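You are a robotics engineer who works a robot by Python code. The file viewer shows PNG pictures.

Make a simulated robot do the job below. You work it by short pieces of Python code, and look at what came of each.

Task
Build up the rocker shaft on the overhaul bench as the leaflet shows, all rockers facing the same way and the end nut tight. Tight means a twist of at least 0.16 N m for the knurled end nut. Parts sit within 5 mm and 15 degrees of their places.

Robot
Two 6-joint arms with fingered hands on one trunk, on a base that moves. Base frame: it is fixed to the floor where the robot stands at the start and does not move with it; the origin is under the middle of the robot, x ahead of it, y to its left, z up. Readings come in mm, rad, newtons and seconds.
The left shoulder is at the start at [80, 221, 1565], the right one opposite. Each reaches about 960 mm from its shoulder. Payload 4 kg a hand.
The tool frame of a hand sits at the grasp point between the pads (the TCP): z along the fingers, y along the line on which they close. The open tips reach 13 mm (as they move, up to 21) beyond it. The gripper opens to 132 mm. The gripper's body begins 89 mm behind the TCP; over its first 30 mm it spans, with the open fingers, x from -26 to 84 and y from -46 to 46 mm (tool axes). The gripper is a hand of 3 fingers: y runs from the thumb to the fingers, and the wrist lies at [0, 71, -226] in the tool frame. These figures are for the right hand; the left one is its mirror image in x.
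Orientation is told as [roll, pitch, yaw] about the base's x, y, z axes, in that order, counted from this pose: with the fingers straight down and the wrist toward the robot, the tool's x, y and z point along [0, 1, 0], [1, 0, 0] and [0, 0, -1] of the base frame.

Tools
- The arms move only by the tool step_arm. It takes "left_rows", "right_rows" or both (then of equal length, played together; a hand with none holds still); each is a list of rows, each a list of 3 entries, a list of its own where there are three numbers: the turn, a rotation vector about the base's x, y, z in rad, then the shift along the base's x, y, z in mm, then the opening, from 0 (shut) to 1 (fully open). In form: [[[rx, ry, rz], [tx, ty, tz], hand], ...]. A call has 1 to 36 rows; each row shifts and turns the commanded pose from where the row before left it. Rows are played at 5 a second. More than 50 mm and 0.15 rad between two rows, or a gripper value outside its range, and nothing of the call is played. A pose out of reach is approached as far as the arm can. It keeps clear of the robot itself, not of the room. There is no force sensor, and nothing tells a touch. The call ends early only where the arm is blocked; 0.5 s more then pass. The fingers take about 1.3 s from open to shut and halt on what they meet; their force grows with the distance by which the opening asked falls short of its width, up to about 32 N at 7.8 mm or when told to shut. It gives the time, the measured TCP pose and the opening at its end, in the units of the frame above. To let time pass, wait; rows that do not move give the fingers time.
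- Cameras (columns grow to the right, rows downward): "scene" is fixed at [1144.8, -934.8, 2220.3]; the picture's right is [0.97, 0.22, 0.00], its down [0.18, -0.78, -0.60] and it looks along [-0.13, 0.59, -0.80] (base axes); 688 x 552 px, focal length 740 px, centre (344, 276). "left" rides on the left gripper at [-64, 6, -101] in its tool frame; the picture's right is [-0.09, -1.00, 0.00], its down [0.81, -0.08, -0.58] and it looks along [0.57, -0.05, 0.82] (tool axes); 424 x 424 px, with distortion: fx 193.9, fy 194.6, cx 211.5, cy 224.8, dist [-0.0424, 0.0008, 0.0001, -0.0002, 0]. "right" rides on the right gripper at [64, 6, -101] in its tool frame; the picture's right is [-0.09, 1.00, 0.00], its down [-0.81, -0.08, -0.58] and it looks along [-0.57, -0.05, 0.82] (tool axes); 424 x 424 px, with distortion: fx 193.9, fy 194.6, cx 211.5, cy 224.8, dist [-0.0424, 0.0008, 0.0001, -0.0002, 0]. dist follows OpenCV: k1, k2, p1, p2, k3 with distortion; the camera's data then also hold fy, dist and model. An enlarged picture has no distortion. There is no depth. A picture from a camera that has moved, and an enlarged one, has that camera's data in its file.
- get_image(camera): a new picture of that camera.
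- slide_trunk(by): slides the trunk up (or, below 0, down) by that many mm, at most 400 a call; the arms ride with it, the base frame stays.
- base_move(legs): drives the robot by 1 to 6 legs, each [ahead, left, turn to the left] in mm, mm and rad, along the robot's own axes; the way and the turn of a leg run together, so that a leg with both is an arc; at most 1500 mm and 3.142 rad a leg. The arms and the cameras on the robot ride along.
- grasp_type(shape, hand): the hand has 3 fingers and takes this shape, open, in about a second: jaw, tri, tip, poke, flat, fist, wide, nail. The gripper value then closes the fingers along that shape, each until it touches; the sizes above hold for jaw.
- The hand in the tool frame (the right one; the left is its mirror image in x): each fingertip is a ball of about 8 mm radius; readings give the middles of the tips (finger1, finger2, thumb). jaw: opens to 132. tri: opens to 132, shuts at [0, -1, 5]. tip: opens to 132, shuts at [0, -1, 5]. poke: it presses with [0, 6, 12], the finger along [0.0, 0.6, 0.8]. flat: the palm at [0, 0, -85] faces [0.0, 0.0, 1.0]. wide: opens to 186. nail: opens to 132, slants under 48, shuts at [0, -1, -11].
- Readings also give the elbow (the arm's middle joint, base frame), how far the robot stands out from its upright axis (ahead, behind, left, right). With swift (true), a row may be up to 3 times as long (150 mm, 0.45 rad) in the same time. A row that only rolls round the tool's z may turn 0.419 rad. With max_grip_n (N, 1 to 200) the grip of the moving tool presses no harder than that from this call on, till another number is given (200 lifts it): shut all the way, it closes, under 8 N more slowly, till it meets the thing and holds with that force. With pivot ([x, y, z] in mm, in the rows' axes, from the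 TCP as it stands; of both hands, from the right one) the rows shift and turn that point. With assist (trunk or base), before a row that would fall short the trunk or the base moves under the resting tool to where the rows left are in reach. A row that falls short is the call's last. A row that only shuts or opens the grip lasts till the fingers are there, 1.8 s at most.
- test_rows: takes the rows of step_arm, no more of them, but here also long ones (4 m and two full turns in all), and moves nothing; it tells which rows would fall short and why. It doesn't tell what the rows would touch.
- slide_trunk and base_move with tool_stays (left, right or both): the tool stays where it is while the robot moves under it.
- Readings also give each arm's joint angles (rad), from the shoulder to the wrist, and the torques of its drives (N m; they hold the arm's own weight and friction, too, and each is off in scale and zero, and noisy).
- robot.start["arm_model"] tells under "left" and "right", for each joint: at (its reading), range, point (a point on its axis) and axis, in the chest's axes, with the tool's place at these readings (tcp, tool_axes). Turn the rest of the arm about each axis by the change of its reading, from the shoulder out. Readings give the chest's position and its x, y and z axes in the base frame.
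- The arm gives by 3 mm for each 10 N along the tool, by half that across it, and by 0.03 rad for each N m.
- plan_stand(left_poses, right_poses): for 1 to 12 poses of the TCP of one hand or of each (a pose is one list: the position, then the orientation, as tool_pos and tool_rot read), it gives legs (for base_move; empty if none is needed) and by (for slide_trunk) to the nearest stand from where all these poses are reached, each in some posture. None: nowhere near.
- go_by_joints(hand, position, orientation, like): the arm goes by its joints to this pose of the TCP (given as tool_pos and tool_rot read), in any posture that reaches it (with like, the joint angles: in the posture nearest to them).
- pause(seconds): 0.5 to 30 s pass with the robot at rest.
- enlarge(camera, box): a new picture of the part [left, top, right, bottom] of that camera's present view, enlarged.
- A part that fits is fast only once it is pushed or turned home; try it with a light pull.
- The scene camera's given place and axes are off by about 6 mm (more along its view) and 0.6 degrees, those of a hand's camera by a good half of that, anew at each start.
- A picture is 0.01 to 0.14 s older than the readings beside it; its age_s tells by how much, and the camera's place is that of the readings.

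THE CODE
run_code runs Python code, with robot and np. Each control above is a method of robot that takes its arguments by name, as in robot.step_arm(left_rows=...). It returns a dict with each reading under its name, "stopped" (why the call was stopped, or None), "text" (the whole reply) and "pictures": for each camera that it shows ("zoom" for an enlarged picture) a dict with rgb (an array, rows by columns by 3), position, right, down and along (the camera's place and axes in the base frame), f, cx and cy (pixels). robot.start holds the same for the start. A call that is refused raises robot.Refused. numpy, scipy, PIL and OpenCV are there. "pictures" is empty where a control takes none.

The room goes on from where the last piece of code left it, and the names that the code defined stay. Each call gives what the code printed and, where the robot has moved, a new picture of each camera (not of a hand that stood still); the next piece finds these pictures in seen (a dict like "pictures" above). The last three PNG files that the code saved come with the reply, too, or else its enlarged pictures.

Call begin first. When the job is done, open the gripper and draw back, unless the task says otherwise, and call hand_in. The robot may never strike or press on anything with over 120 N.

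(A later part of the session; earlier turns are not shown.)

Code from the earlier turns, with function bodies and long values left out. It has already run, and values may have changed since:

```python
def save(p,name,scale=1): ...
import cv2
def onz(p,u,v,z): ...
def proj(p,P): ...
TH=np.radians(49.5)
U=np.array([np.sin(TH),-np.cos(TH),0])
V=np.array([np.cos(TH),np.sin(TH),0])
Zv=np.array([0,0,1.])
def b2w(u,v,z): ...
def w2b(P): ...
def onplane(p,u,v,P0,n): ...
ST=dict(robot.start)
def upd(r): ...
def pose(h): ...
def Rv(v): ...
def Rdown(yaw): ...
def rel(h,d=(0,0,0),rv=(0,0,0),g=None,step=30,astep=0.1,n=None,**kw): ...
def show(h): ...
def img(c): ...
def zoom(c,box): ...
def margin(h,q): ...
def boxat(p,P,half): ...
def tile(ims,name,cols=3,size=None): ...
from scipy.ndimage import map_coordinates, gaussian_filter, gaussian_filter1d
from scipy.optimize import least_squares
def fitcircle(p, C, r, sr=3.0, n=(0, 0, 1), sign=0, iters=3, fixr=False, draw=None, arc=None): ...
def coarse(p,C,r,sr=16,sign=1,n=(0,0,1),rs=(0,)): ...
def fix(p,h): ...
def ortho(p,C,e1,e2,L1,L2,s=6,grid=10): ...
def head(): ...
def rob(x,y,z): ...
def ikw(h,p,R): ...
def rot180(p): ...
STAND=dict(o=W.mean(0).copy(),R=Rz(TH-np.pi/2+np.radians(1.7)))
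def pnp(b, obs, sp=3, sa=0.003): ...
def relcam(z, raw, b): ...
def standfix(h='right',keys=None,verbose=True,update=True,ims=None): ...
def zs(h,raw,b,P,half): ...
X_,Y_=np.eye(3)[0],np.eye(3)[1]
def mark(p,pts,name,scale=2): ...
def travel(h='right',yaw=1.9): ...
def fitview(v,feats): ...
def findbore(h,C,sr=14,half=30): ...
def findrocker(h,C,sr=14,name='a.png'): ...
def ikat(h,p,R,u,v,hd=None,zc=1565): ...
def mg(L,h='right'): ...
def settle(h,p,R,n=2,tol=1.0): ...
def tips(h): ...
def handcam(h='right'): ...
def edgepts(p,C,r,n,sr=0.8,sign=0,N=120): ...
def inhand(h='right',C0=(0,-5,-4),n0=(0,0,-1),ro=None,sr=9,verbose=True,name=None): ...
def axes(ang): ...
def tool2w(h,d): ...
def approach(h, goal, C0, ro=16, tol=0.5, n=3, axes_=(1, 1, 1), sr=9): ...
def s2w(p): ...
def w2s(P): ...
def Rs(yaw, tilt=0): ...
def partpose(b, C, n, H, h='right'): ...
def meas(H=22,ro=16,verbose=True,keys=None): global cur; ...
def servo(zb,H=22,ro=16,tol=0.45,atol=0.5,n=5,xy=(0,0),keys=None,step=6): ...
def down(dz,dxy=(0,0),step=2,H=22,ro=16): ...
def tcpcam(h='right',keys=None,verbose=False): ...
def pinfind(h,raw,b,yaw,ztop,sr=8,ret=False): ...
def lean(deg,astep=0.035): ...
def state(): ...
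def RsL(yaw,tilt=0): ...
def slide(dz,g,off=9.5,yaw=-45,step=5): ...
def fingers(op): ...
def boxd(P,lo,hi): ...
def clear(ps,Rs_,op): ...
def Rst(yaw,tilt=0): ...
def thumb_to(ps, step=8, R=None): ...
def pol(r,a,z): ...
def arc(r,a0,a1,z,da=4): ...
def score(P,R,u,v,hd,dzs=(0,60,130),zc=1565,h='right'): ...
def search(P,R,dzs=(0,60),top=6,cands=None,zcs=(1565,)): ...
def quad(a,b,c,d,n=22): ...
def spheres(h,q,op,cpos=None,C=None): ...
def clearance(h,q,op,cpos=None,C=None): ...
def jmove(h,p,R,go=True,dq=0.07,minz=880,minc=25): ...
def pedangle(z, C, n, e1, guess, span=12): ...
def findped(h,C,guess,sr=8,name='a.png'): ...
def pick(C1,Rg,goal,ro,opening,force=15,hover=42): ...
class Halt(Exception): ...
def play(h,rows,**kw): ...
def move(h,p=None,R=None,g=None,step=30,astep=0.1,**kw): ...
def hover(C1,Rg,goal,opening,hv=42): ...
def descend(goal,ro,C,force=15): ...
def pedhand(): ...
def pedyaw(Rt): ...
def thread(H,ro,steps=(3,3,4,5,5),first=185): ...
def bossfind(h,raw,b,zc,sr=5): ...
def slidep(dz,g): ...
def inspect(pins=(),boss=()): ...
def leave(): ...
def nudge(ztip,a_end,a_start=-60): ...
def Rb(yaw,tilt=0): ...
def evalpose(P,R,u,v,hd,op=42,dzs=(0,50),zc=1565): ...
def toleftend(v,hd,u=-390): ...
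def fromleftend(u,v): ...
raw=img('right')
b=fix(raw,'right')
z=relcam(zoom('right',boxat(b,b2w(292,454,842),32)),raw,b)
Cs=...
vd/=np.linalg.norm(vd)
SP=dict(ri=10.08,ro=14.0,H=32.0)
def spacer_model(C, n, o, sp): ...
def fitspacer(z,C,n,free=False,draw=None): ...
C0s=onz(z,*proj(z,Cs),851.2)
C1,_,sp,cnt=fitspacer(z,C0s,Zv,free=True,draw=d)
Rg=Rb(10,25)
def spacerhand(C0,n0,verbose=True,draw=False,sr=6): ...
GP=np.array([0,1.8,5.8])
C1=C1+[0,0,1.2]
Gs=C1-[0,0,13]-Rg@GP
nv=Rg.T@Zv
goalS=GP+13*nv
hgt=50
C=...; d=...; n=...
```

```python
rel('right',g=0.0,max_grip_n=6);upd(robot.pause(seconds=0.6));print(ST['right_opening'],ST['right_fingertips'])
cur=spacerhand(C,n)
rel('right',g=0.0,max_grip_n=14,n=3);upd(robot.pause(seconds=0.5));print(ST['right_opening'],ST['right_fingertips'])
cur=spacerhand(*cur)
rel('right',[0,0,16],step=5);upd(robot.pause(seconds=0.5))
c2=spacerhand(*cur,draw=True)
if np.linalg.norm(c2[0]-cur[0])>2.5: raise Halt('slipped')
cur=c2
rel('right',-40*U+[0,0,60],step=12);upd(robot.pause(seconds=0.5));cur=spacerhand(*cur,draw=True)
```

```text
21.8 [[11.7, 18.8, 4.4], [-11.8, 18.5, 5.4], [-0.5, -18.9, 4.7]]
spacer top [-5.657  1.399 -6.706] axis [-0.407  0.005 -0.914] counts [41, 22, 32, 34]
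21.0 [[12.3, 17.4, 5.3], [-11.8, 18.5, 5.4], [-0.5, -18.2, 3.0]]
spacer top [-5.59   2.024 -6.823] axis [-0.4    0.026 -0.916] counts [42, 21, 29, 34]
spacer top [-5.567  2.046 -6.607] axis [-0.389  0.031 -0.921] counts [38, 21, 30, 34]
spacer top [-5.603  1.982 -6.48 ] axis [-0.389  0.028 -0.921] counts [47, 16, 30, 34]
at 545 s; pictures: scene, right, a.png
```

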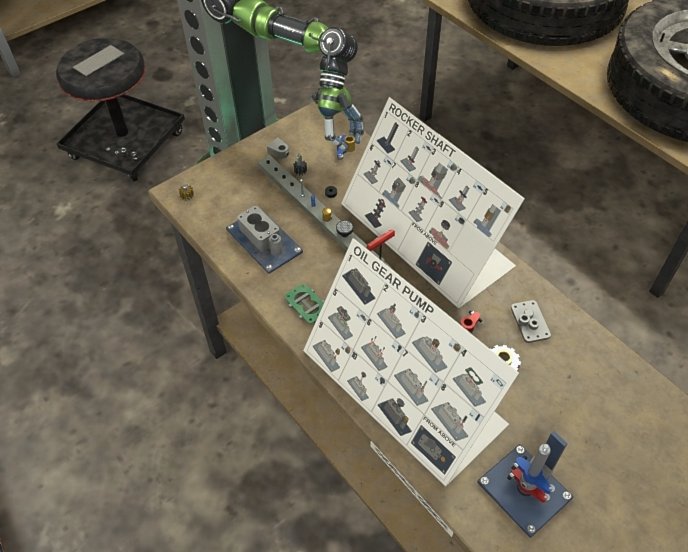

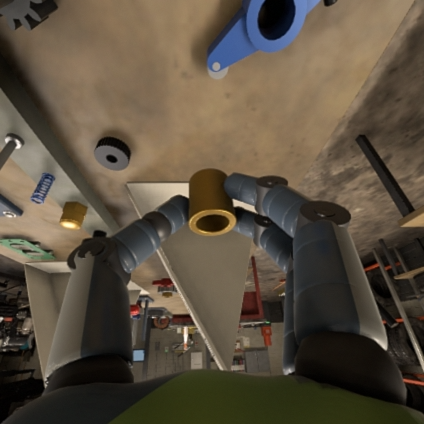

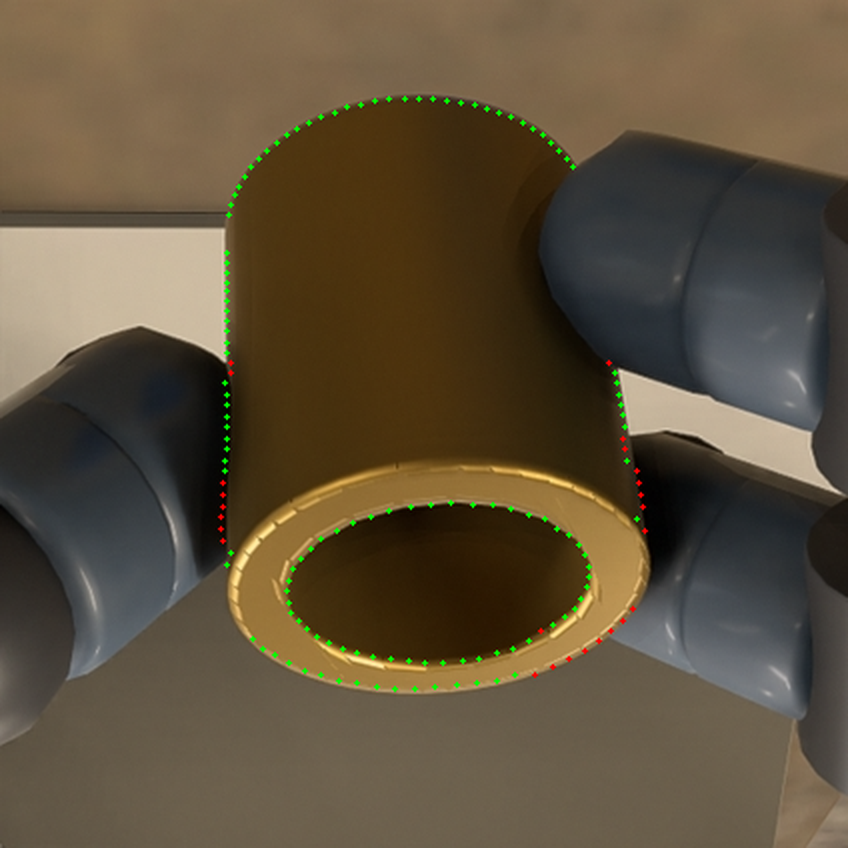

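```python
rel('right',-50*U+[0,0,80],step=20)
upd(robot.slide_trunk(by=63))
move('right',rob(490,-260,1145),Rdown(head()+1.9)@Rv([0,-np.radians(20),0]));upd(robot.pause(seconds=0.5))
cur=spacerhand(*cur);show('left')
fromleftend(960,-450)
cur=spacerhand(*cur)
Rp=Rs(100,23);move('right',s2w([0,0,260])-Rp@GP,Rp);upd(robot.pause(seconds=0.5))
WK=['wFR','wFL','wBR','wBL']
raw,b=standfix(keys=WK)
KIND=['spacer']
def meas(H=22,ro=16,verbose=True,keys=None):
    global cur
    raw,b=standfix(verbose=False,update=False,keys=keys)
    if KIND[0]=='spacer': cur=spacerhand(*cur,verbose=False,sr=3)
    else: cur=inhand(C0=cur[0],n0=cur[1],ro=ro,sr=4,verbose=False)
    bot,ax,pt,Rt=partpose(b,*cur,H)
    if verbose: print('bottom',bot,'tilt',np.degrees(ax[:2]),'| tcp cam',pt,'read',w2s(pose('right')[0]),'| hand',cur[0],np.degrees(cur[1][:2]))
    return bot,ax,pt,Rt
bot,ax,pt,Rt=servo(201,H=32.2,tol=0.9,n=4,keys=WK)
```

```text
spacer top [-5.314  1.934 -7.079] axis [-0.382  0.024 -0.924] counts [37, 20, 30, 33]
left w [ 973.2  927.2 1140.4] b [  33.635  914.044 1140.4  ] rpy [0.003, 0.0, -2.491] open 131.8 q [-0.073, 0.112, 0.0, 2.096, -0.677, -1.848, -2.236] chest [423.5, 930.0, 1563.8]
base (array([-418.051,  562.46 ]), np.float64(50.82135642810402))
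base (array([-403.495, -333.176]), np.float64(51.738088900313336))
base (array([-153.618, -379.227]), np.float64(51.56620156177409))
base (array([ 300.415, -399.781]), np.float64(51.56620156177409))
base (array([ 949.539, -447.819]), np.float64(51.909976238852586))
spacer top [-4.943  1.252 -7.836] axis [-0.359  0.012 -0.933] counts [39, 23, 27, 28]
pnp ['wBL', 'wBR'] [ 0.082  0.969 -1.986] [ 0.009  0.552 -1.307] res 0.005
bottom [ -2.742   2.211 241.709] tilt [-0.596 -1.901] | tcp cam [ -1.548  -0.393 265.018] read [ -1.968   1.004 265.048] | hand [-5.094  1.214 -7.482] [-20.687   0.719]
bottom [  1.149  -0.611 199.658] tilt [-0.097 -0.324] | tcp cam [  2.604  -2.623 223.076] read [  3.303  -2.2   222.648] | hand [-5.119  1.265 -7.412] [-20.63    0.736]
bottom [  0.346  -0.226 200.669] tilt [-0.152 -0.349] | tcp cam [  1.768  -2.238 224.083] read [  1.86    0.232 223.548] | hand [-5.11   1.262 -7.419] [-20.637   0.762]
at 575 s; pictures: scene, right, left, 1491_zoom.png, 1492_zoom.png, 1494_zoom.png
```

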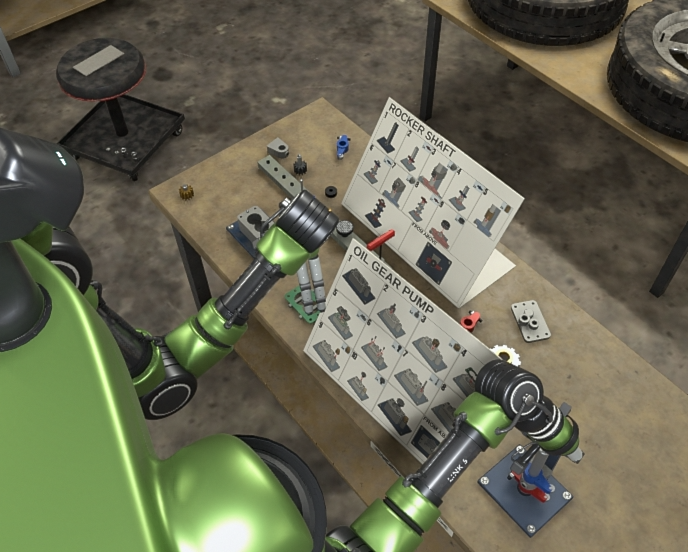

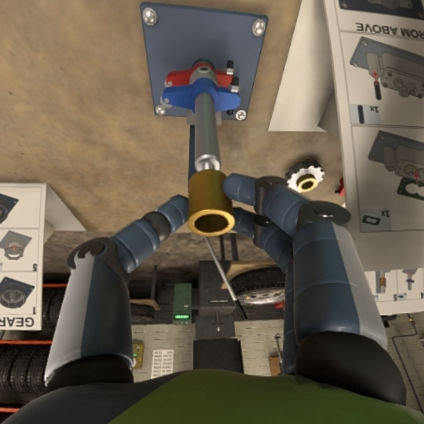

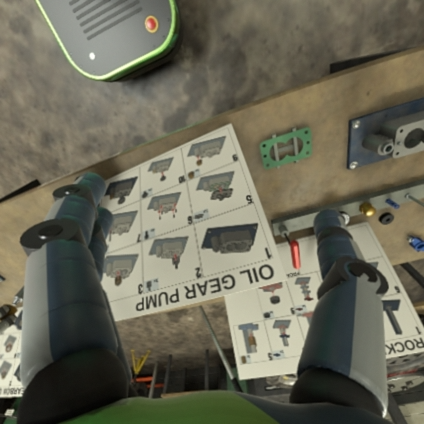

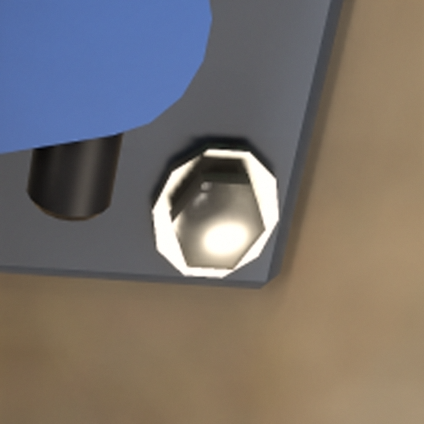

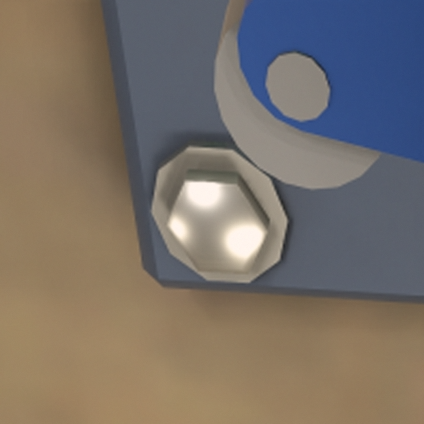

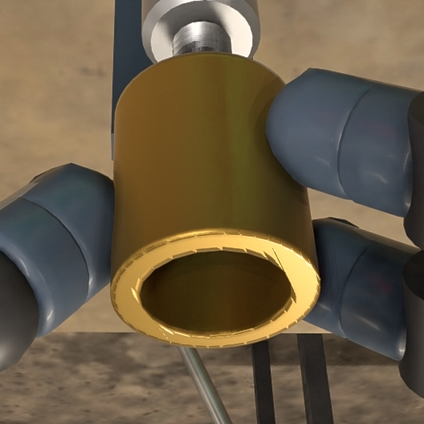

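```python
bot,ax,pt,Rt=thread(32.2,None,steps=(3,3,4,5,6,6))
save(zoom('right',[140,100,290,270]),'a.png',2)
```

```text
bottom [  0.35   -0.199 200.656] tilt [-0.16  -0.351] | tcp cam [  1.769  -2.236 224.089] read [  1.86    0.232 223.548] | hand [-5.125  1.258 -7.392] [-20.637   0.77 ]
bottom [ -0.056   0.945 185.95 ] tilt [-0.136  0.271] | tcp cam [  1.316  -0.877 209.44 ] read [  0.705   0.073 208.248] | hand [-5.156  1.242 -7.33 ] [-20.771   1.079]
bottom [ -0.1     0.916 185.993] tilt [-0.143  0.269] | tcp cam [  1.282  -0.894 209.486] read [  0.627   0.011 208.348] | hand [-5.145  1.257 -7.331] [-20.77    1.085]
bottom [  0.34   -0.955 184.743] tilt [-0.089  0.211] | tcp cam [  1.758  -2.849 208.275] read [  1.849  -1.829 209.048] | hand [-5.185  1.258 -7.272] [-20.74    1.074]
bottom [  0.181   0.132 184.733] tilt [-0.098  0.233] | tcp cam [  1.588  -1.73  208.256] read [  1.316  -0.847 208.148] | hand [-5.169  1.253 -7.287] [-20.772   1.053]
bottom [ -0.227  -0.853 181.63 ] tilt [-0.078  0.215] | tcp cam [  1.19   -2.728 205.15 ] read [  1.099  -1.534 204.848] | hand [-5.173  1.255 -7.288] [-20.75    1.069]
bottom [  0.493   0.431 178.148] tilt [-0.785 -1.857] | tcp cam [  1.634  -2.193 201.637] read [  1.472  -0.721 201.348] | hand [-4.821  1.438 -7.431] [-18.987   2.065]
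bottom [  0.055   0.494 174.706] tilt [-1.346 -1.667] | tcp cam [  0.876  -2.057 198.133] read [  0.347  -0.599 198.348] | hand [-4.872  1.402 -7.48 ] [-19.248   2.404]
bottom [ -0.063   0.608 169.606] tilt [-0.806 -2.659] | tcp cam [  1.005  -2.342 193.067] read [  1.412  -1.924 192.348] | hand [-4.705  1.374 -7.491] [-18.28    2.043]
bottom [  0.585   1.01  163.495] tilt [-1.199 -1.888] | tcp cam [  1.818  -1.546 186.977] read [  1.768  -0.611 186.848] | hand [-4.781  1.779 -7.445] [-18.94    2.518]
bottom [  0.158   1.027 159.027] tilt [-0.956 -2.031] | tcp cam [  1.421  -1.774 182.436] read [  1.677  -1.455 181.548] | hand [-4.953  1.629 -7.46 ] [-18.855   2.172]
at 588 s; pictures: scene, right, a.png
```

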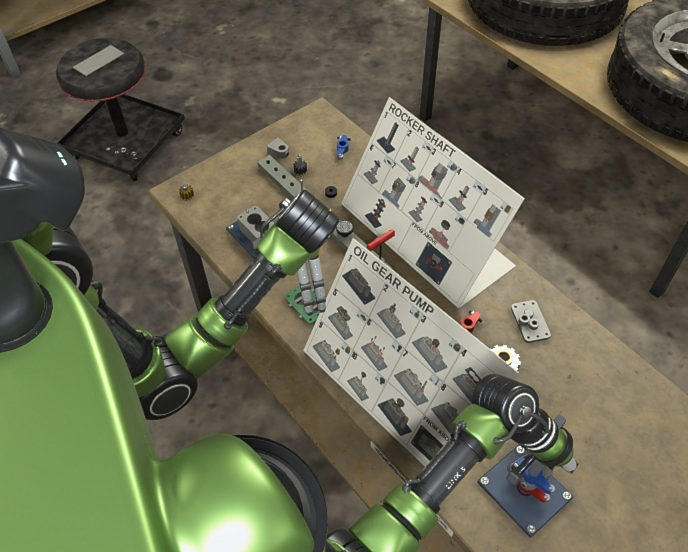

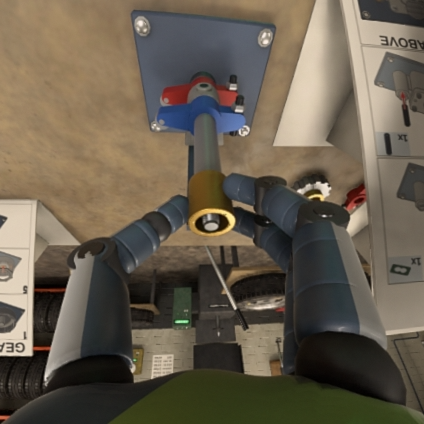

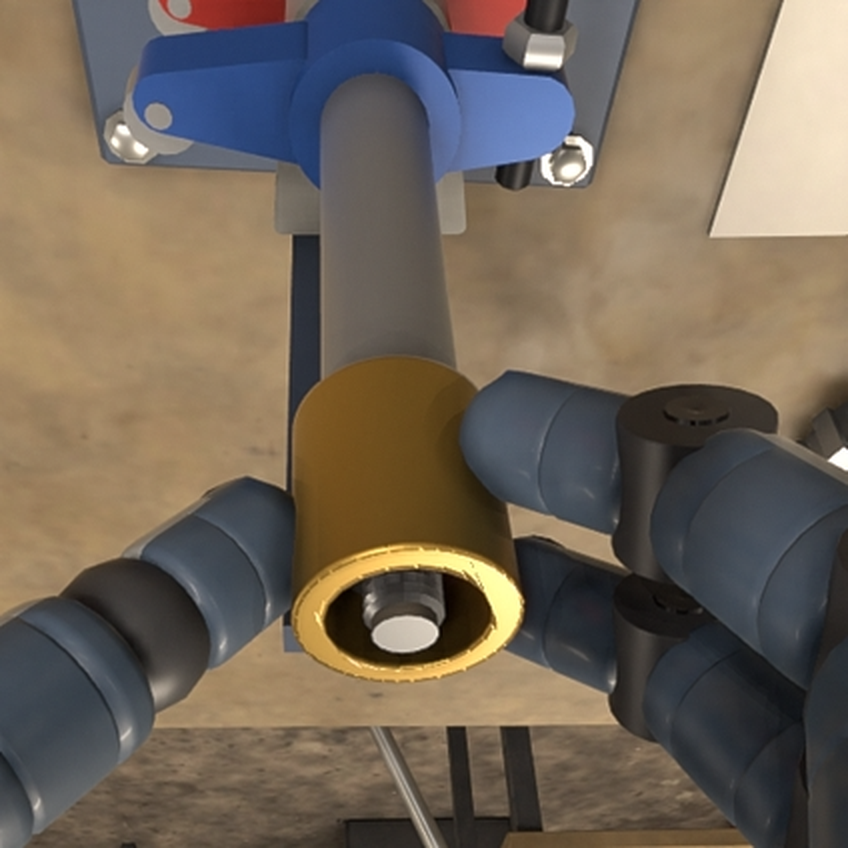

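```python
rel('right',STAND['R']@np.array([0,0.3,-18]),step=4);upd(robot.pause(seconds=0.5))
GP=np.array([0,1.5,5.8]);rel('right',g=0,max_grip_n=12,n=2)
raw,b,g,Rt=lean(11);ims=[zoom('right',[140,100,290,270])]
for dz in(25,22):
    c=np.clip(-g[:2]*0.6,-1,1)
    rel('right',STAND['R']@np.array([c[0],c[1],-dz]),step=5);upd(robot.pause(seconds=0.5));raw,b,g,Rt=state();ims.append(zoom('right',[140,100,290,270]))
z=zs('right',raw,b,[0,0,g[2]-10],34)
ims.append(ortho(z,np.array([0,-14,95.]),X_,Zv,35,35,6,5))
tile(ims,'a.png',2)
```

```text
too few {}
grip centre [  0.401   0.244 156.356] read [ -2.185   0.601 157.631] lean 31.6 y axis [-0.985 -0.174  0.015] open 21.9 [[12.1, 17.0, 3.2], [-12.2, 17.2, 5.5], [-0.3, -19.0, 2.6]]
too few {'wFL': array([-58.4  , -49.352,   0.   ])}
grip centre [  0.645   0.401 133.162] read [ -1.185   0.635 132.331] lean 31.6 y axis [-0.985 -0.174  0.016] open 22.1 [[12.1, 17.0, 3.2], [-12.2, 17.2, 5.5], [-0.3, -19.0, 2.6]]
grip centre [ -1.004  -0.342 110.993] read [ -0.206   0.392 110.43 ] lean 31.7 y axis [-0.985 -0.172  0.015] open 21.9 [[11.6, 17.1, 5.4], [-12.2, 17.2, 5.5], [-0.3, -19.0, 2.6]]
at 596 s; pictures: scene, right, a.png
```

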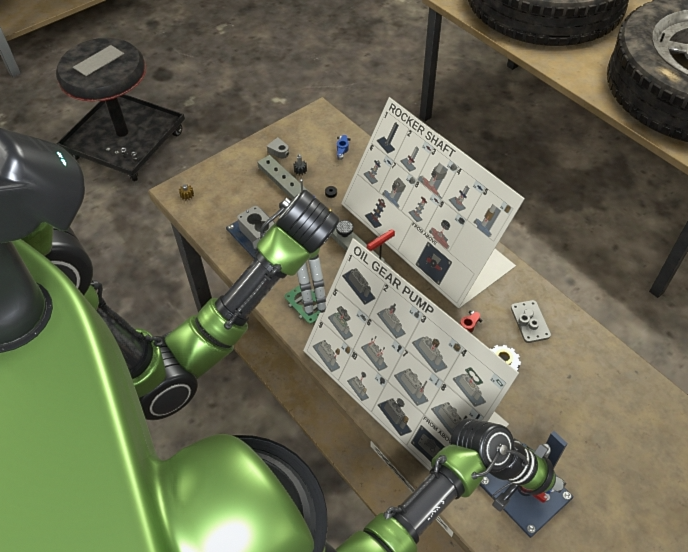

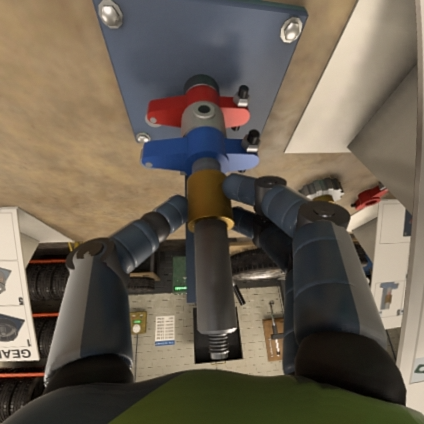

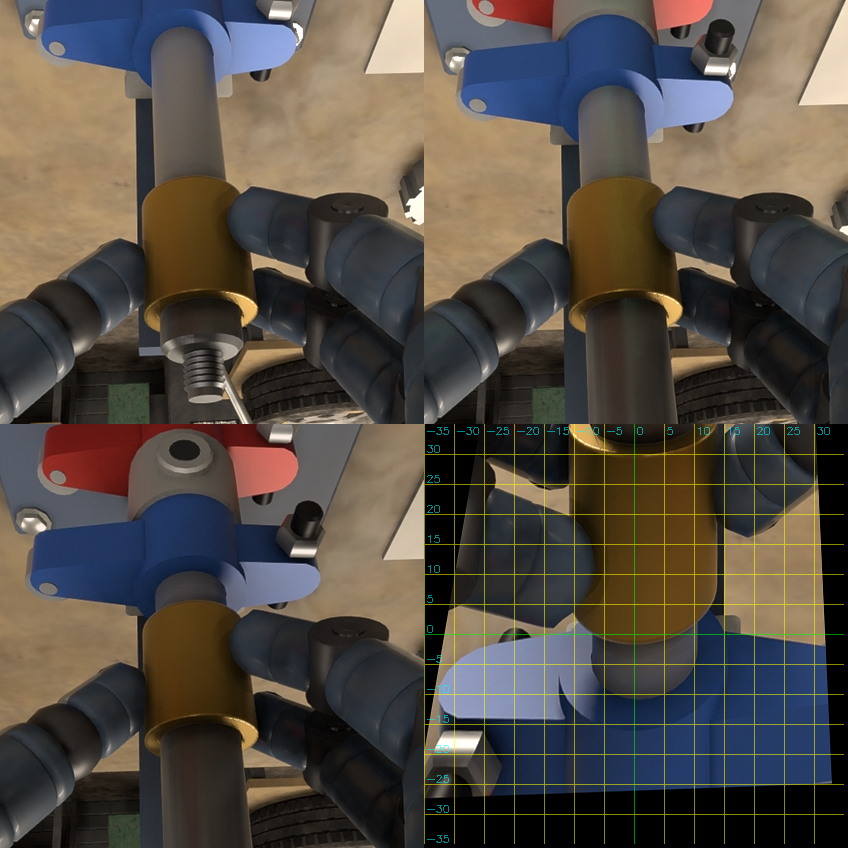

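```python
rel('right',[0,0,-10],step=3);upd(robot.pause(seconds=0.5))
i1=zoom('right',[140,100,290,270])
rel('right',g=0.29);upd(robot.pause(seconds=0.5));i2=zoom('right',[140,100,290,270])
rel('right',tool2w('right',[0,0,-60]),step=8)
z=inspect([34,81],[46]);tile([i1,i2,rot180(z)],'a.png',3)
```

```text
pnp ['wFR', 'wFL', 'wBR', 'stud'] [-0.588 -0.202  0.367] [-0.26  -0.348 -0.077] res 0.012
pin: yaw 3.0 top z 34.2 | at given z: yaw 3.1 r 39.9 | size 2.45 fit 1.00
pin: yaw 0.7 top z 81.3 | at given z: yaw 0.9 r 39.9 | size 2.44 fit 0.99
boss [  1.232 -19.8    47.637] 4.29 0.8333333333333334
at 605 s; pictures: scene, right, a.png
```

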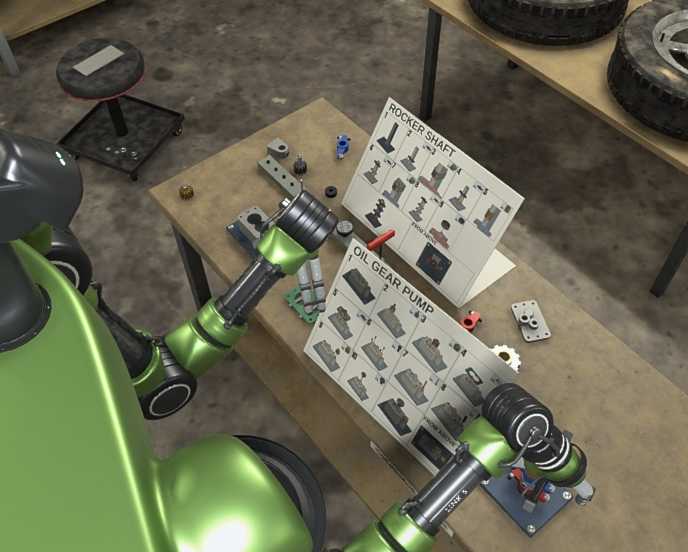

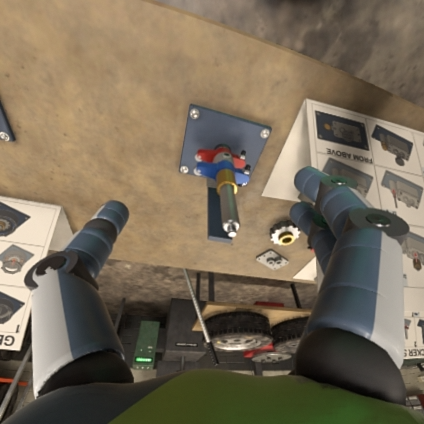

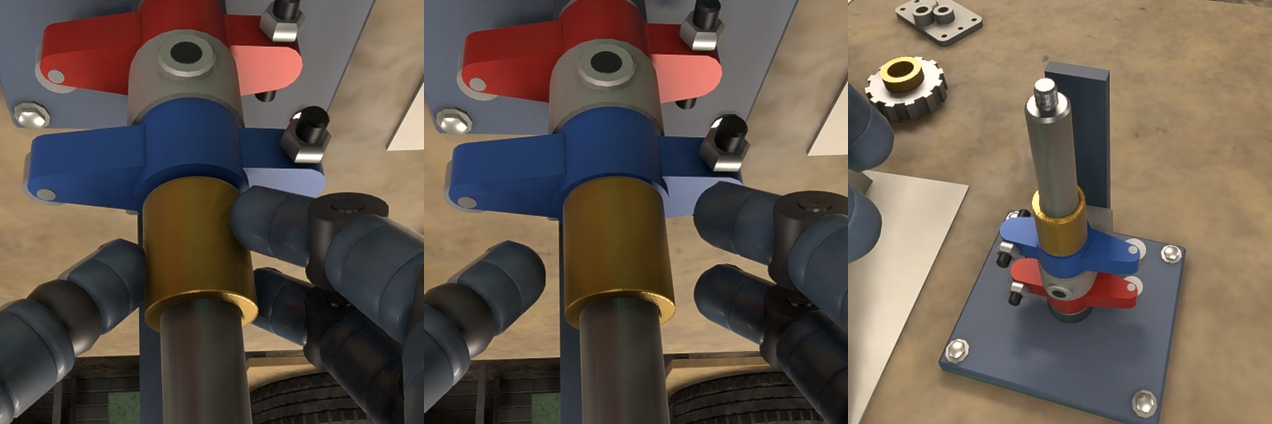

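```python
KIND[0]='bore'
leave();rel('right',g=0.32)
toleftend(640,-90,u=-400)
ok=jmove('right',b2w(175,484,950),Rb(130),minz=900);upd(robot.pause(seconds=0.5))
if ok:
    C1,ang,z=findrocker('right',b2w(181,484,842),8,name='b.png')
    goal=(0,1.8,-5.0);Rg=Rdown(ang-np.radians(2)-np.pi/2)
    print([[(round(margin('right',q),2),np.round(clearance('right',q,42))) for q in ikw('right',C1+[0,0,dz],Rg)][0] for dz in(-4,60)])
    C,n=hover(C1,Rg,goal,42)
```

```text
base (array([ 312.752, -397.135]), np.float64(50.8786522076171))
base (array([-159.626, -372.654]), np.float64(50.70676486907786))
base (array([-407.341, -330.674]), np.float64(50.70676486907786))
base (array([-408.263,  626.448]), np.float64(-37.47143980155584))
base (array([-402.808,  638.077]), np.float64(-37.414144022042755))
jmove rows 68 clear leaflet 67 stand 853 lowest 937 q1 [ 0.02  0.14  0.    1.47  0.46 -1.08  2.38]
bore [181.545 484.294 842.   ] 10.025 0.04 1.0 pin 39.85 2.45 1.0 heading(bench) -46.81891201999064
[(np.float64(0.89), array([ 94., 917., 825.])), (np.float64(0.73), array([ 96., 917., 889.]))]
in hand: bore top [ 1.294  2.384 37.57 ] tilt deg [-0.099 -0.231] outer None res 0.03864065561981889
at 647 s; pictures: scene, right, left, b.png, a.png
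```

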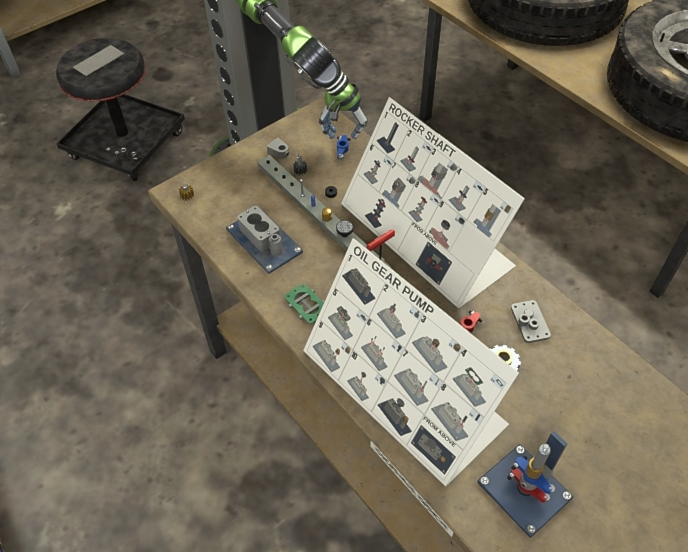

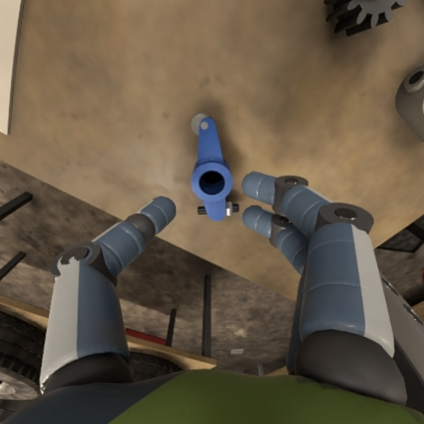

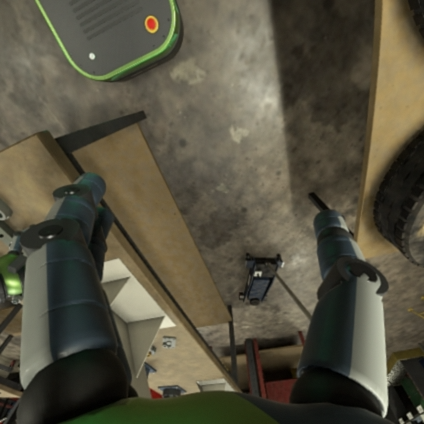

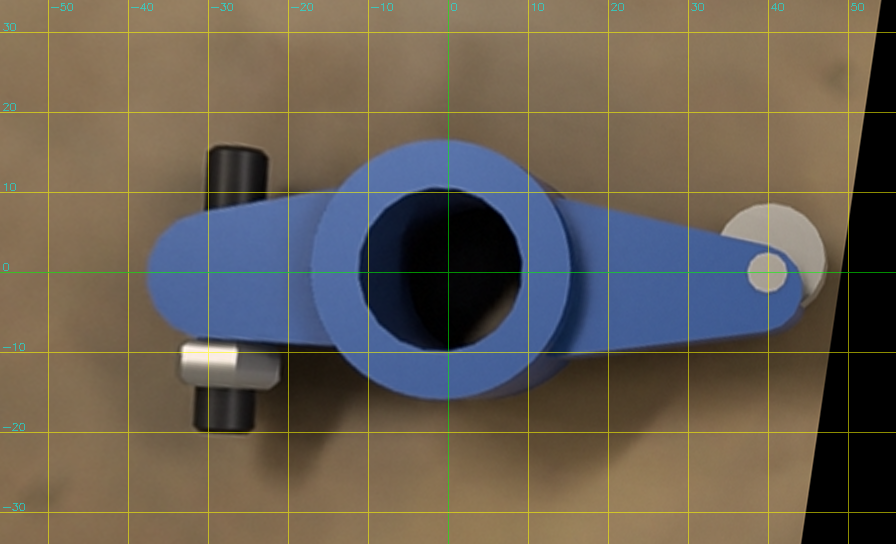

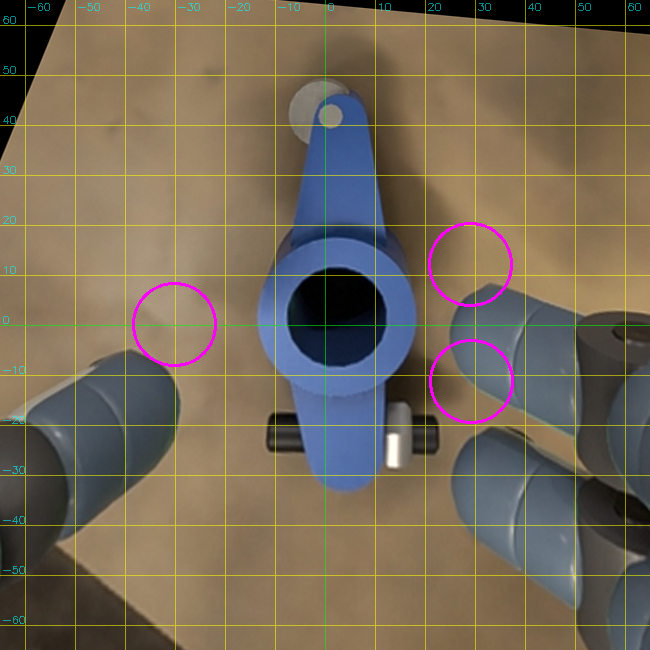

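```python
cur=descend(goal,16,C,force=15)
rel('right',[0,0,24],step=6);rel('right',-40*U+[0,0,120],step=15);upd(robot.pause(seconds=0.5))
c2=inhand(C0=cur[0],ro=16,sr=4)
if np.linalg.norm(c2[0]-cur[0])>2.5: raise Halt('slipped')
cur=c2
ok=jmove('right',rob(480,-260,1140),Rdown(head()+1.9),dq=0.06,minz=920)
if not ok: raise Halt('jmove')
cur=inhand(C0=cur[0],ro=16,sr=4)
fromleftend(1020,-440)
move('right',s2w([0,0,250]),Rs(135));upd(robot.pause(seconds=0.5))
WK=['wFR','wFL','wBR']
raw,b=standfix(keys=WK)
bot,ax,pt,Rt=servo(200,tol=0.9,n=3,keys=WK)
```

```text
in hand: bore top [-0.138  0.859 16.368] tilt deg [-0.091  0.22 ] outer 15.946508917604994 res 0.020006592829952652
in hand: bore top [0.543 1.986 5.981] tilt deg [-0.102  0.212] outer 15.94970839862394 res 0.02015855320005855
in hand: bore top [ 0.249  1.666 -4.994] tilt deg [-0.131  0.201] outer 15.961006176494209 res 0.02055832405043212
25.9 [[12.3, 20.5, 5.0], [-11.6, 19.6, 5.4], [0.1, -21.1, 4.0]]
26.3 [[12.2, 19.7, 5.3], [-11.6, 19.6, 5.4], [-0.3, -19.8, 2.7]]
in hand: bore top [ 0.324  2.679 -5.575] tilt deg [-0.208  2.653] outer 15.956506265376383 res 0.020129234961208553
in hand: bore top [ 0.467  1.691 -5.462] tilt deg [0.288 1.442] outer 15.947413905090835 res 0.020025816588008283
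jmove rows 77 clear leaflet 90 stand 883 lowest 967 q1 [-0.07  0.12  0.    2.09 -0.72 -1.9  -2.18]
in hand: bore top [ 0.552  1.603 -5.458] tilt deg [0.396 1.134] outer 15.922754505985418 res 0.019618963035046733
base (array([-415.381,  643.251]), np.float64(50.649469089564775))
base (array([-419.967, -355.924]), np.float64(50.2483986329732))
base (array([-140.393, -377.927]), np.float64(50.53487753053861))
base (array([ 296.274, -398.321]), np.float64(50.42028597151244))
base (array([1014.458, -434.061]), np.float64(51.62349734128718))
pnp ['wFR', 'wFL', 'wBR'] [ 0.293 -0.005  0.819] [ 0.705 -0.687 -1.185] res 0.012
bottom [ -0.387   0.064 234.316] tilt [-1.381 -0.306] | tcp cam [ -0.014   0.787 251.061] read [  1.176   0.937 251.881] | hand [-0.037  1.246 -5.245] [-0.71   1.346]
bottom [ -0.614  -0.787 200.321] tilt [ 0.602 -0.233] | tcp cam [  0.192  -0.081 216.981] read [  0.976  -0.251 218.181] | hand [ 0.089  1.092 -5.316] [-0.155  1.066]
bottom [  0.014  -0.042 200.375] tilt [-0.184 -0.207] | tcp cam [  0.591   0.672 217.046] read [  1.033   1.592 218.081] | hand [ 0.089  1.091 -5.315] [-0.146  1.05 ]
at 702 s; pictures: scene, right, left, 1726_zoom.png, 1727_zoom.png, 1729_zoom.png
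```

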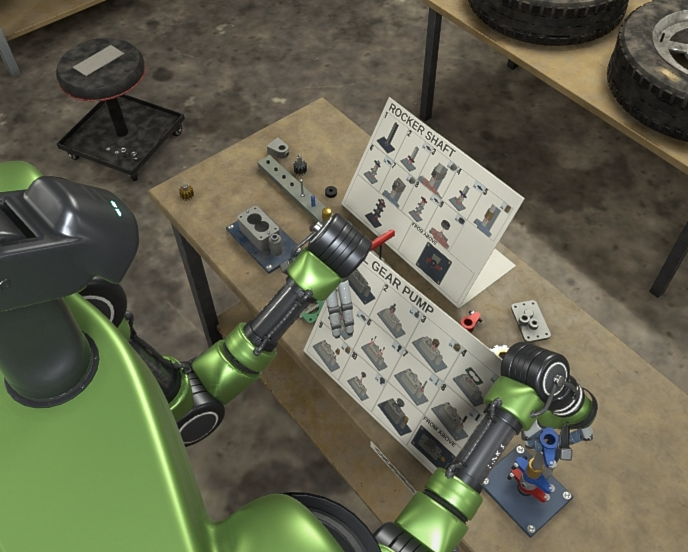

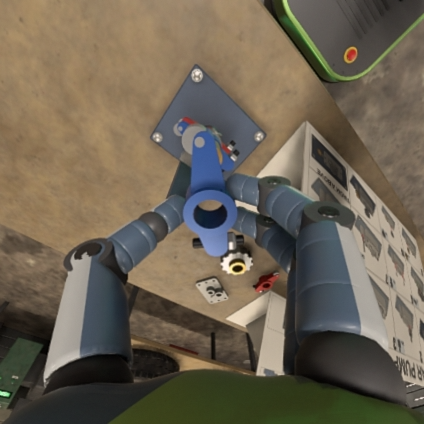

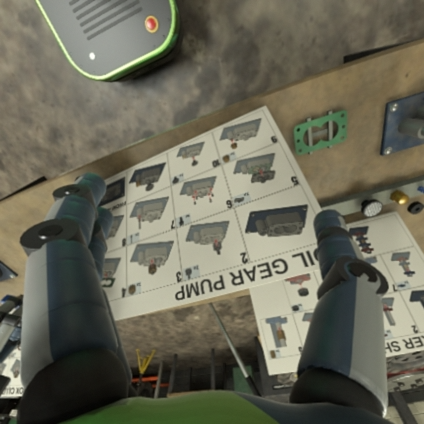

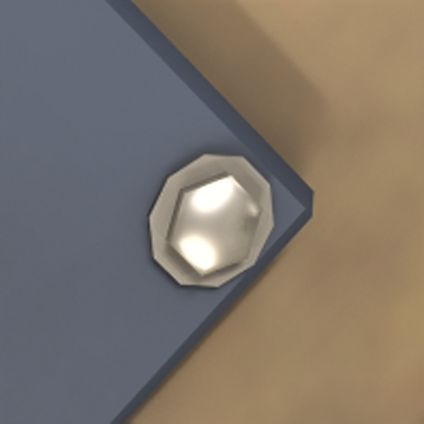

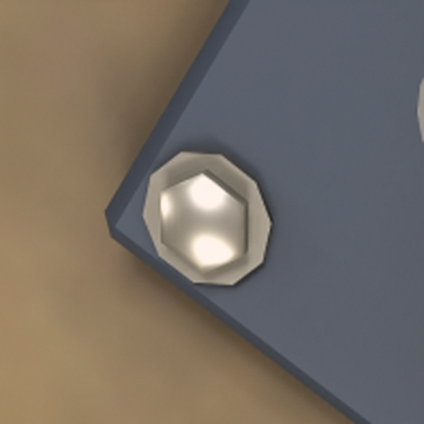

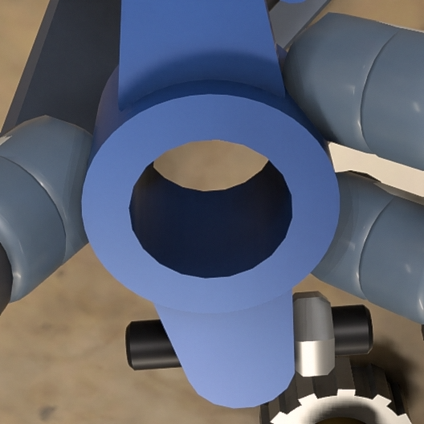

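```python
bot,ax,pt,Rt=thread(22,16,steps=(3,3,4,5,6))
GP=np.array([0.3,cur[0][1],5.3])
rel('right',[0,0,-20],step=4);upd(robot.pause(seconds=0.5))
rel('right',g=0,max_grip_n=11,n=2)
raw,b,g,Rt=state();pinfind('right',raw,b,-45,g[2]+10.5)
for d in(12,11):
    raw,b,g,Rt=lean(d);y,zt=pinfind('right',raw,b,-45,g[2]+10)
    if abs(zt-g[2]-10)>3.5: raise Halt('slip')
g,zt=slide(zt-143,g)
z=zs('right',raw:=img('right'),b:=tcpcam()[1],[0,0,120],34)
save(zoom('right',[120,90,310,280]),'a.png',2)
```

```text
bottom [  0.019  -0.054 200.387] tilt [-0.181 -0.196] | tcp cam [  0.591   0.672 217.041] read [  1.033   1.592 218.081] | hand [ 0.1    1.092 -5.331] [-0.152  1.039]
bottom [ -0.815  -0.422 184.144] tilt [-0.136 -0.266] | tcp cam [ -0.199   0.249 200.868] read [  0.661   0.779 201.081] | hand [ 0.051  1.087 -5.262] [-0.185  1.02 ]
bottom [ -0.288   0.474 185.202] tilt [-0.142 -0.199] | tcp cam [  0.31    1.182 201.895] read [  2.033   1.626 202.281] | hand [ 0.076  1.088 -5.292] [-0.164  1.02 ]
bottom [  0.325   0.416 182.293] tilt [-0.062 -0.295] | tcp cam [  0.956   1.085 199.004] read [  0.891   2.248 199.581] | hand [ 0.066  1.088 -5.275] [-0.12   1.033]
bottom [  0.241   0.18  179.186] tilt [-0.14  -0.237] | tcp cam [  0.855   0.861 195.91 ] read [  1.003   1.311 196.281] | hand [ 0.05   1.088 -5.261] [-0.216  1.038]
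bottom [  0.204  -0.098 175.206] tilt [-0.111 -0.297] | tcp cam [  0.83    0.551 191.939] read [  0.63    0.498 192.981] | hand [ 0.044  1.086 -5.251] [-0.144  1.094]
bottom [  0.412   0.288 170.433] tilt [-0.047 -0.265] | tcp cam [  1.043   0.914 187.179] read [  0.581   1.357 186.381] | hand [ 0.034  1.043 -5.24 ] [-0.094  0.982]
bottom [  0.471  -0.294 164.607] tilt [-0.117 -0.246] | tcp cam [  1.055   0.336 181.294] read [  1.926   0.642 182.481] | hand [ 0.041  1.029 -5.3  ] [-0.218  1.039]
grip centre [  0.568   0.169 156.223] read [  0.444   1.26  156.995] lean 0.8 y axis [-0.709 -0.706  0.013] open 24.8 [[12.3, 19.7, 3.9], [-11.5, 19.4, 4.7], [0.2, -20.9, 3.5]]
pin: yaw -44.6 top z 164.8 | at given z: yaw -44.8 r 40.3 | size 2.48 fit 1.00
grip centre [  0.364  -0.137 156.516] read [  1.153   1.185 156.848] lean 12.3 y axis [-0.706 -0.708  0.011] open 24.2 [[12.3, 18.6, 5.1], [-11.8, 19.7, 4.6], [0.2, -20.9, 3.5]]
pin: yaw -44.8 top z 164.9 | at given z: yaw -45.0 r 40.7 | size 2.48 fit 1.00
grip centre [  0.187  -0.35  156.103] read [  0.97    0.054 157.699] lean 22.7 y axis [-0.703 -0.711  0.016] open 24.1 [[12.3, 18.6, 5.1], [-11.8, 19.7, 4.6], [0.2, -20.9, 3.5]]
pin: yaw -44.5 top z 165.1 | at given z: yaw -44.7 r 40.7 | size 2.48 fit 1.00
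grip centre [ -0.001  -0.185 133.704] read [ -0.677  -0.769 133.696] lean 22.7 y axis [-0.703 -0.711  0.016] open 24.1 [[12.3, 18.6, 5.1], [-11.8, 19.7, 4.6], [0.2, -20.9, 3.5]]
pin: yaw -44.6 top z 142.7 | at given z: yaw -44.7 r 40.3 | size 2.48 fit 1.00
at 721 s; pictures: scene, right, a.png
```

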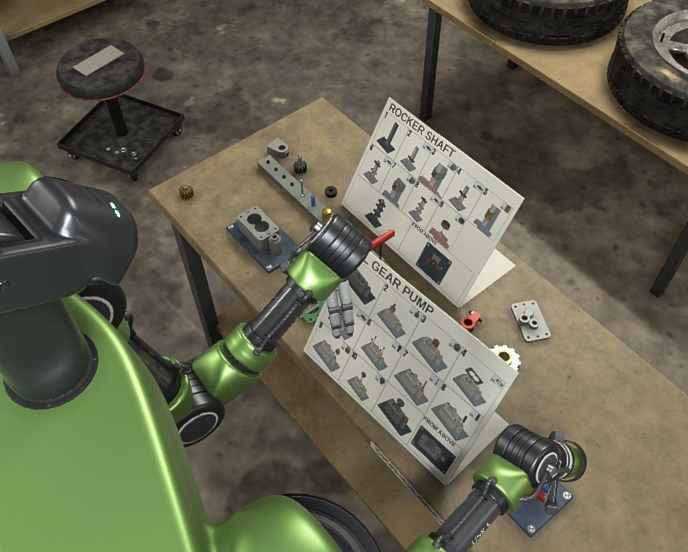

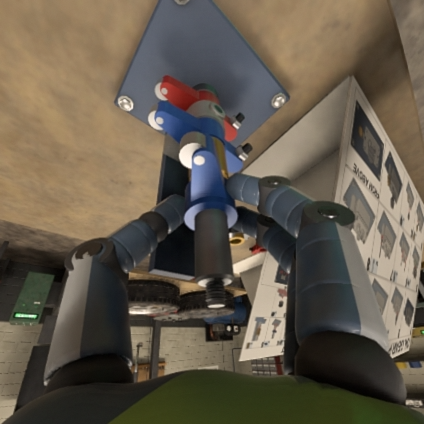

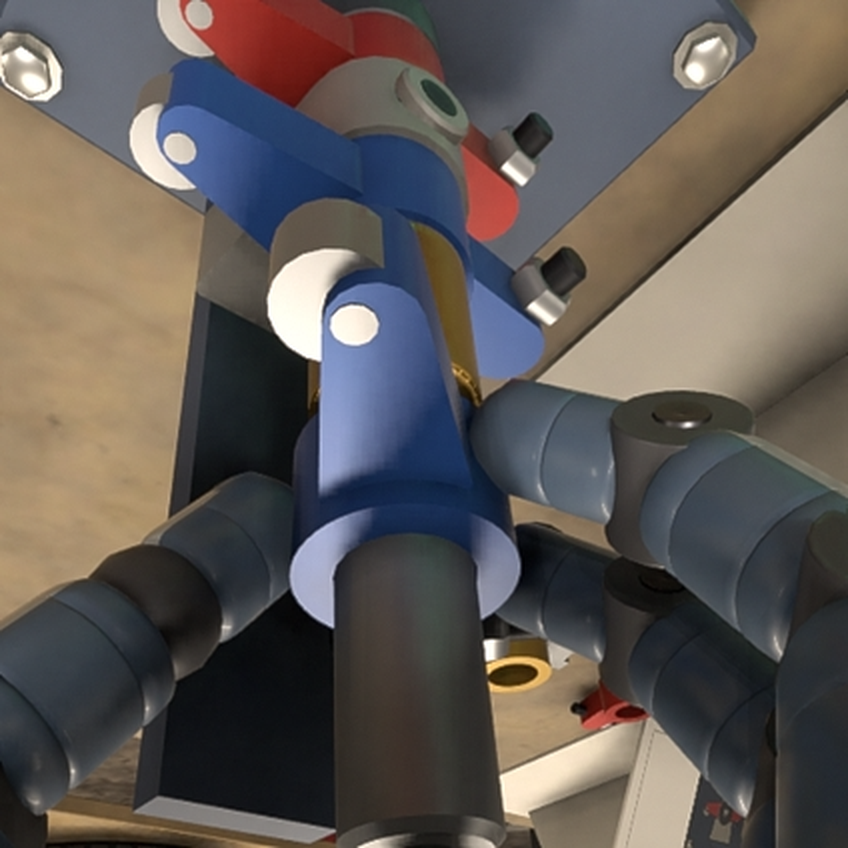

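```python
rel('right',[0,0,-6],step=2);upd(robot.pause(seconds=0.5))
rel('right',g=0.28);upd(robot.pause(seconds=0.5));print(ST['right_opening'])
rel('right',STAND['R']@np.array([21,-21,42.]),step=8)
rel('right',g=0.16)
thumb_to(pol(40,-85,165),R=Rs(135,34));upd(robot.pause(seconds=0.5))
raw,b,g,Rt=state();y,zt=pinfind('right',raw,b,-45,135.5)
if not(-55<y<-35 and abs(zt-135.5)<3): raise Halt('check')
thumb_to(pol(35,-88,126.5),step=6)
arc(35,-88,-42,126.5)
arc(35,-42,-33,126.5,da=2.5)
rel('right',STAND['R']@np.array([0,-12,0.]),step=6)
rel('right',STAND['R']@np.array([10,-25,50.]),step=15)
z=inspect([34,81,135.5],[46]);save(dict(rgb=rot180(z)),'a.png',2)
```

```text
36.6
grip centre [-10.58  -54.156 163.202] read [-11.681 -53.308 163.014] lean 34.0 y axis [-0.707 -0.708 -0.   ] open 23.1 [[12.4, 17.9, 4.9], [-11.9, 18.7, 4.7], [0.3, -19.5, 4.1]]
pin: yaw -43.9 top z 135.0 | at given z: yaw -44.4 r 40.5 | size 2.44 fit 1.00
pnp ['wFR', 'wFL', 'wBR', 'stud'] [-0.07  -1.023  0.473] [ 0.955 -0.797 -1.011] res 0.011
pin: yaw 3.7 top z 33.1 | at given z: yaw 3.1 r 39.9 | size 2.46 fit 1.00
pin: yaw 6.2 top z 80.2 | at given z: yaw 5.5 r 40.1 | size 2.44 fit 0.99
pin: yaw -0.1 top z 134.8 | at given z: yaw -0.7 r 40.0 | size 2.45 fit 1.00
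boss [  1.23  -19.8    47.596] 4.29 0.8472222222222222
at 741 s; pictures: scene, right, a.png
```

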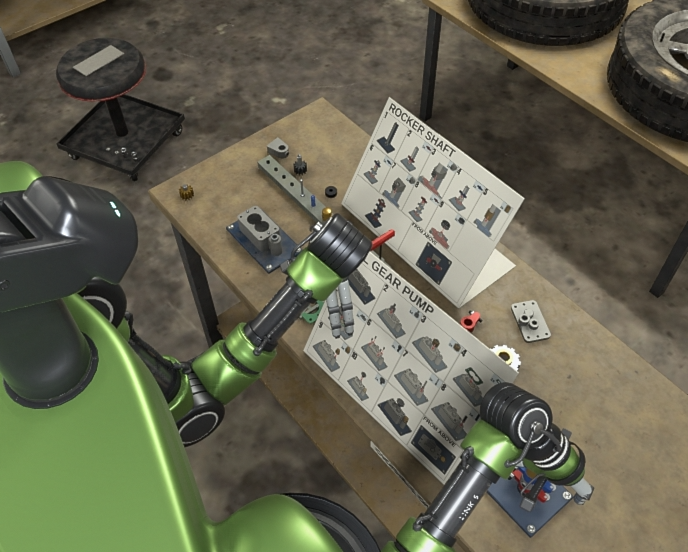

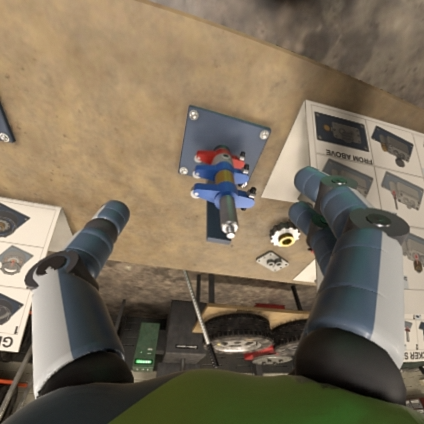

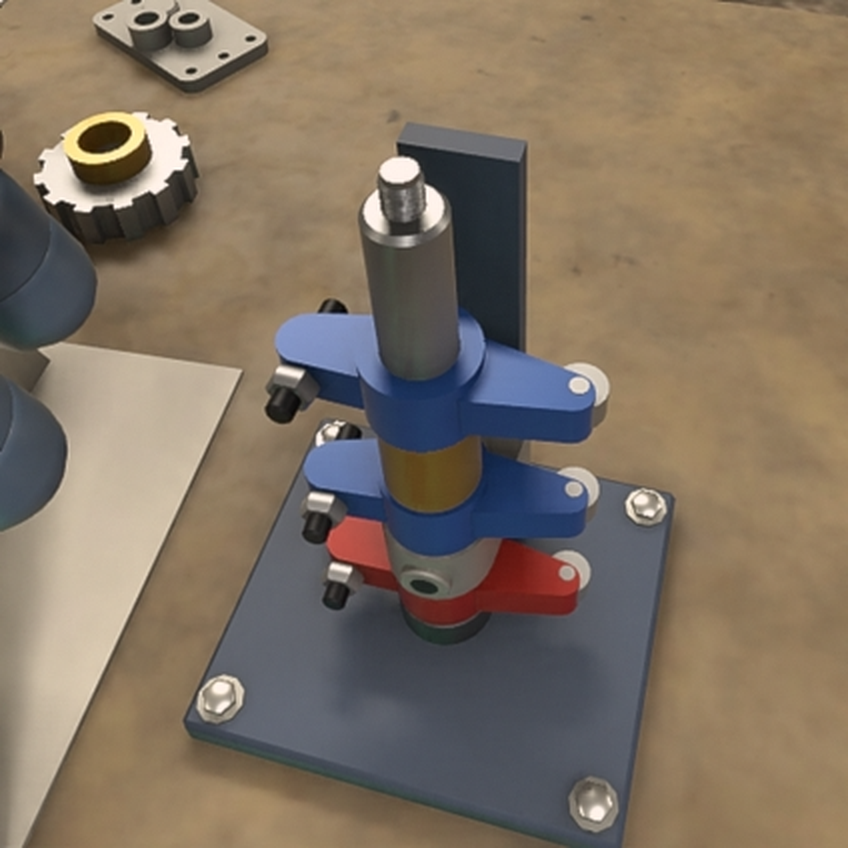

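```python
leave();rel('right',g=0.36)
toleftend(300,-60,u=-410)
ok=jmove('right',b2w(90,343,935),Rb(200),minz=905);upd(robot.pause(seconds=0.5))
if ok:
    C1,af=findped('right',b2w(96.3,344.5,844),TH-np.pi/2+np.radians(192),name=None)
    raw=img('right');b=fix(raw,'right');zA=relcam(zoom('right',boxat(b,b2w(105,320,840),65)),raw,b)
    move('right',b2w(60,370,935),Rb(200));upd(robot.pause(seconds=0.5))
    raw=img('right');b=fix(raw,'right');zB=relcam(zoom('right',boxat(b,b2w(105,320,840),65)),raw,b)
    tile([ortho(zz,b2w(100,320,840),U,V,60,60,5,10) for zz in(zA,zB)],'a.png',2);print(w2b(zA['position']),w2b(zB['position']))
```

```text
base (array([ 315.993, -404.625]), np.float64(51.16513110518252))
base (array([-158.233, -370.281]), np.float64(51.16513110518252))
base (array([-408.598, -330.433]), np.float64(51.107835325669434))
base (array([-415.208,  293.059]), np.float64(-8.823550045014677))
jmove rows 57 clear leaflet 112 stand 900 lowest 922 q1 [ 0.19 -0.02  0.    1.63  0.7  -1.59  1.61]
bore [ 96.475 344.28  844.   ] 10.0 1.0 foot dir (bench) 192.07102212065695 [[-0.088, -0.0, 1.0], [-0.001, 0.002, 1.0], [0.087, 0.003, 1.0]]
[ 148.48   356.205 1034.718] [ 119.14   383.157 1036.835]
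at 778 s; pictures: scene, right, left, a.png
```

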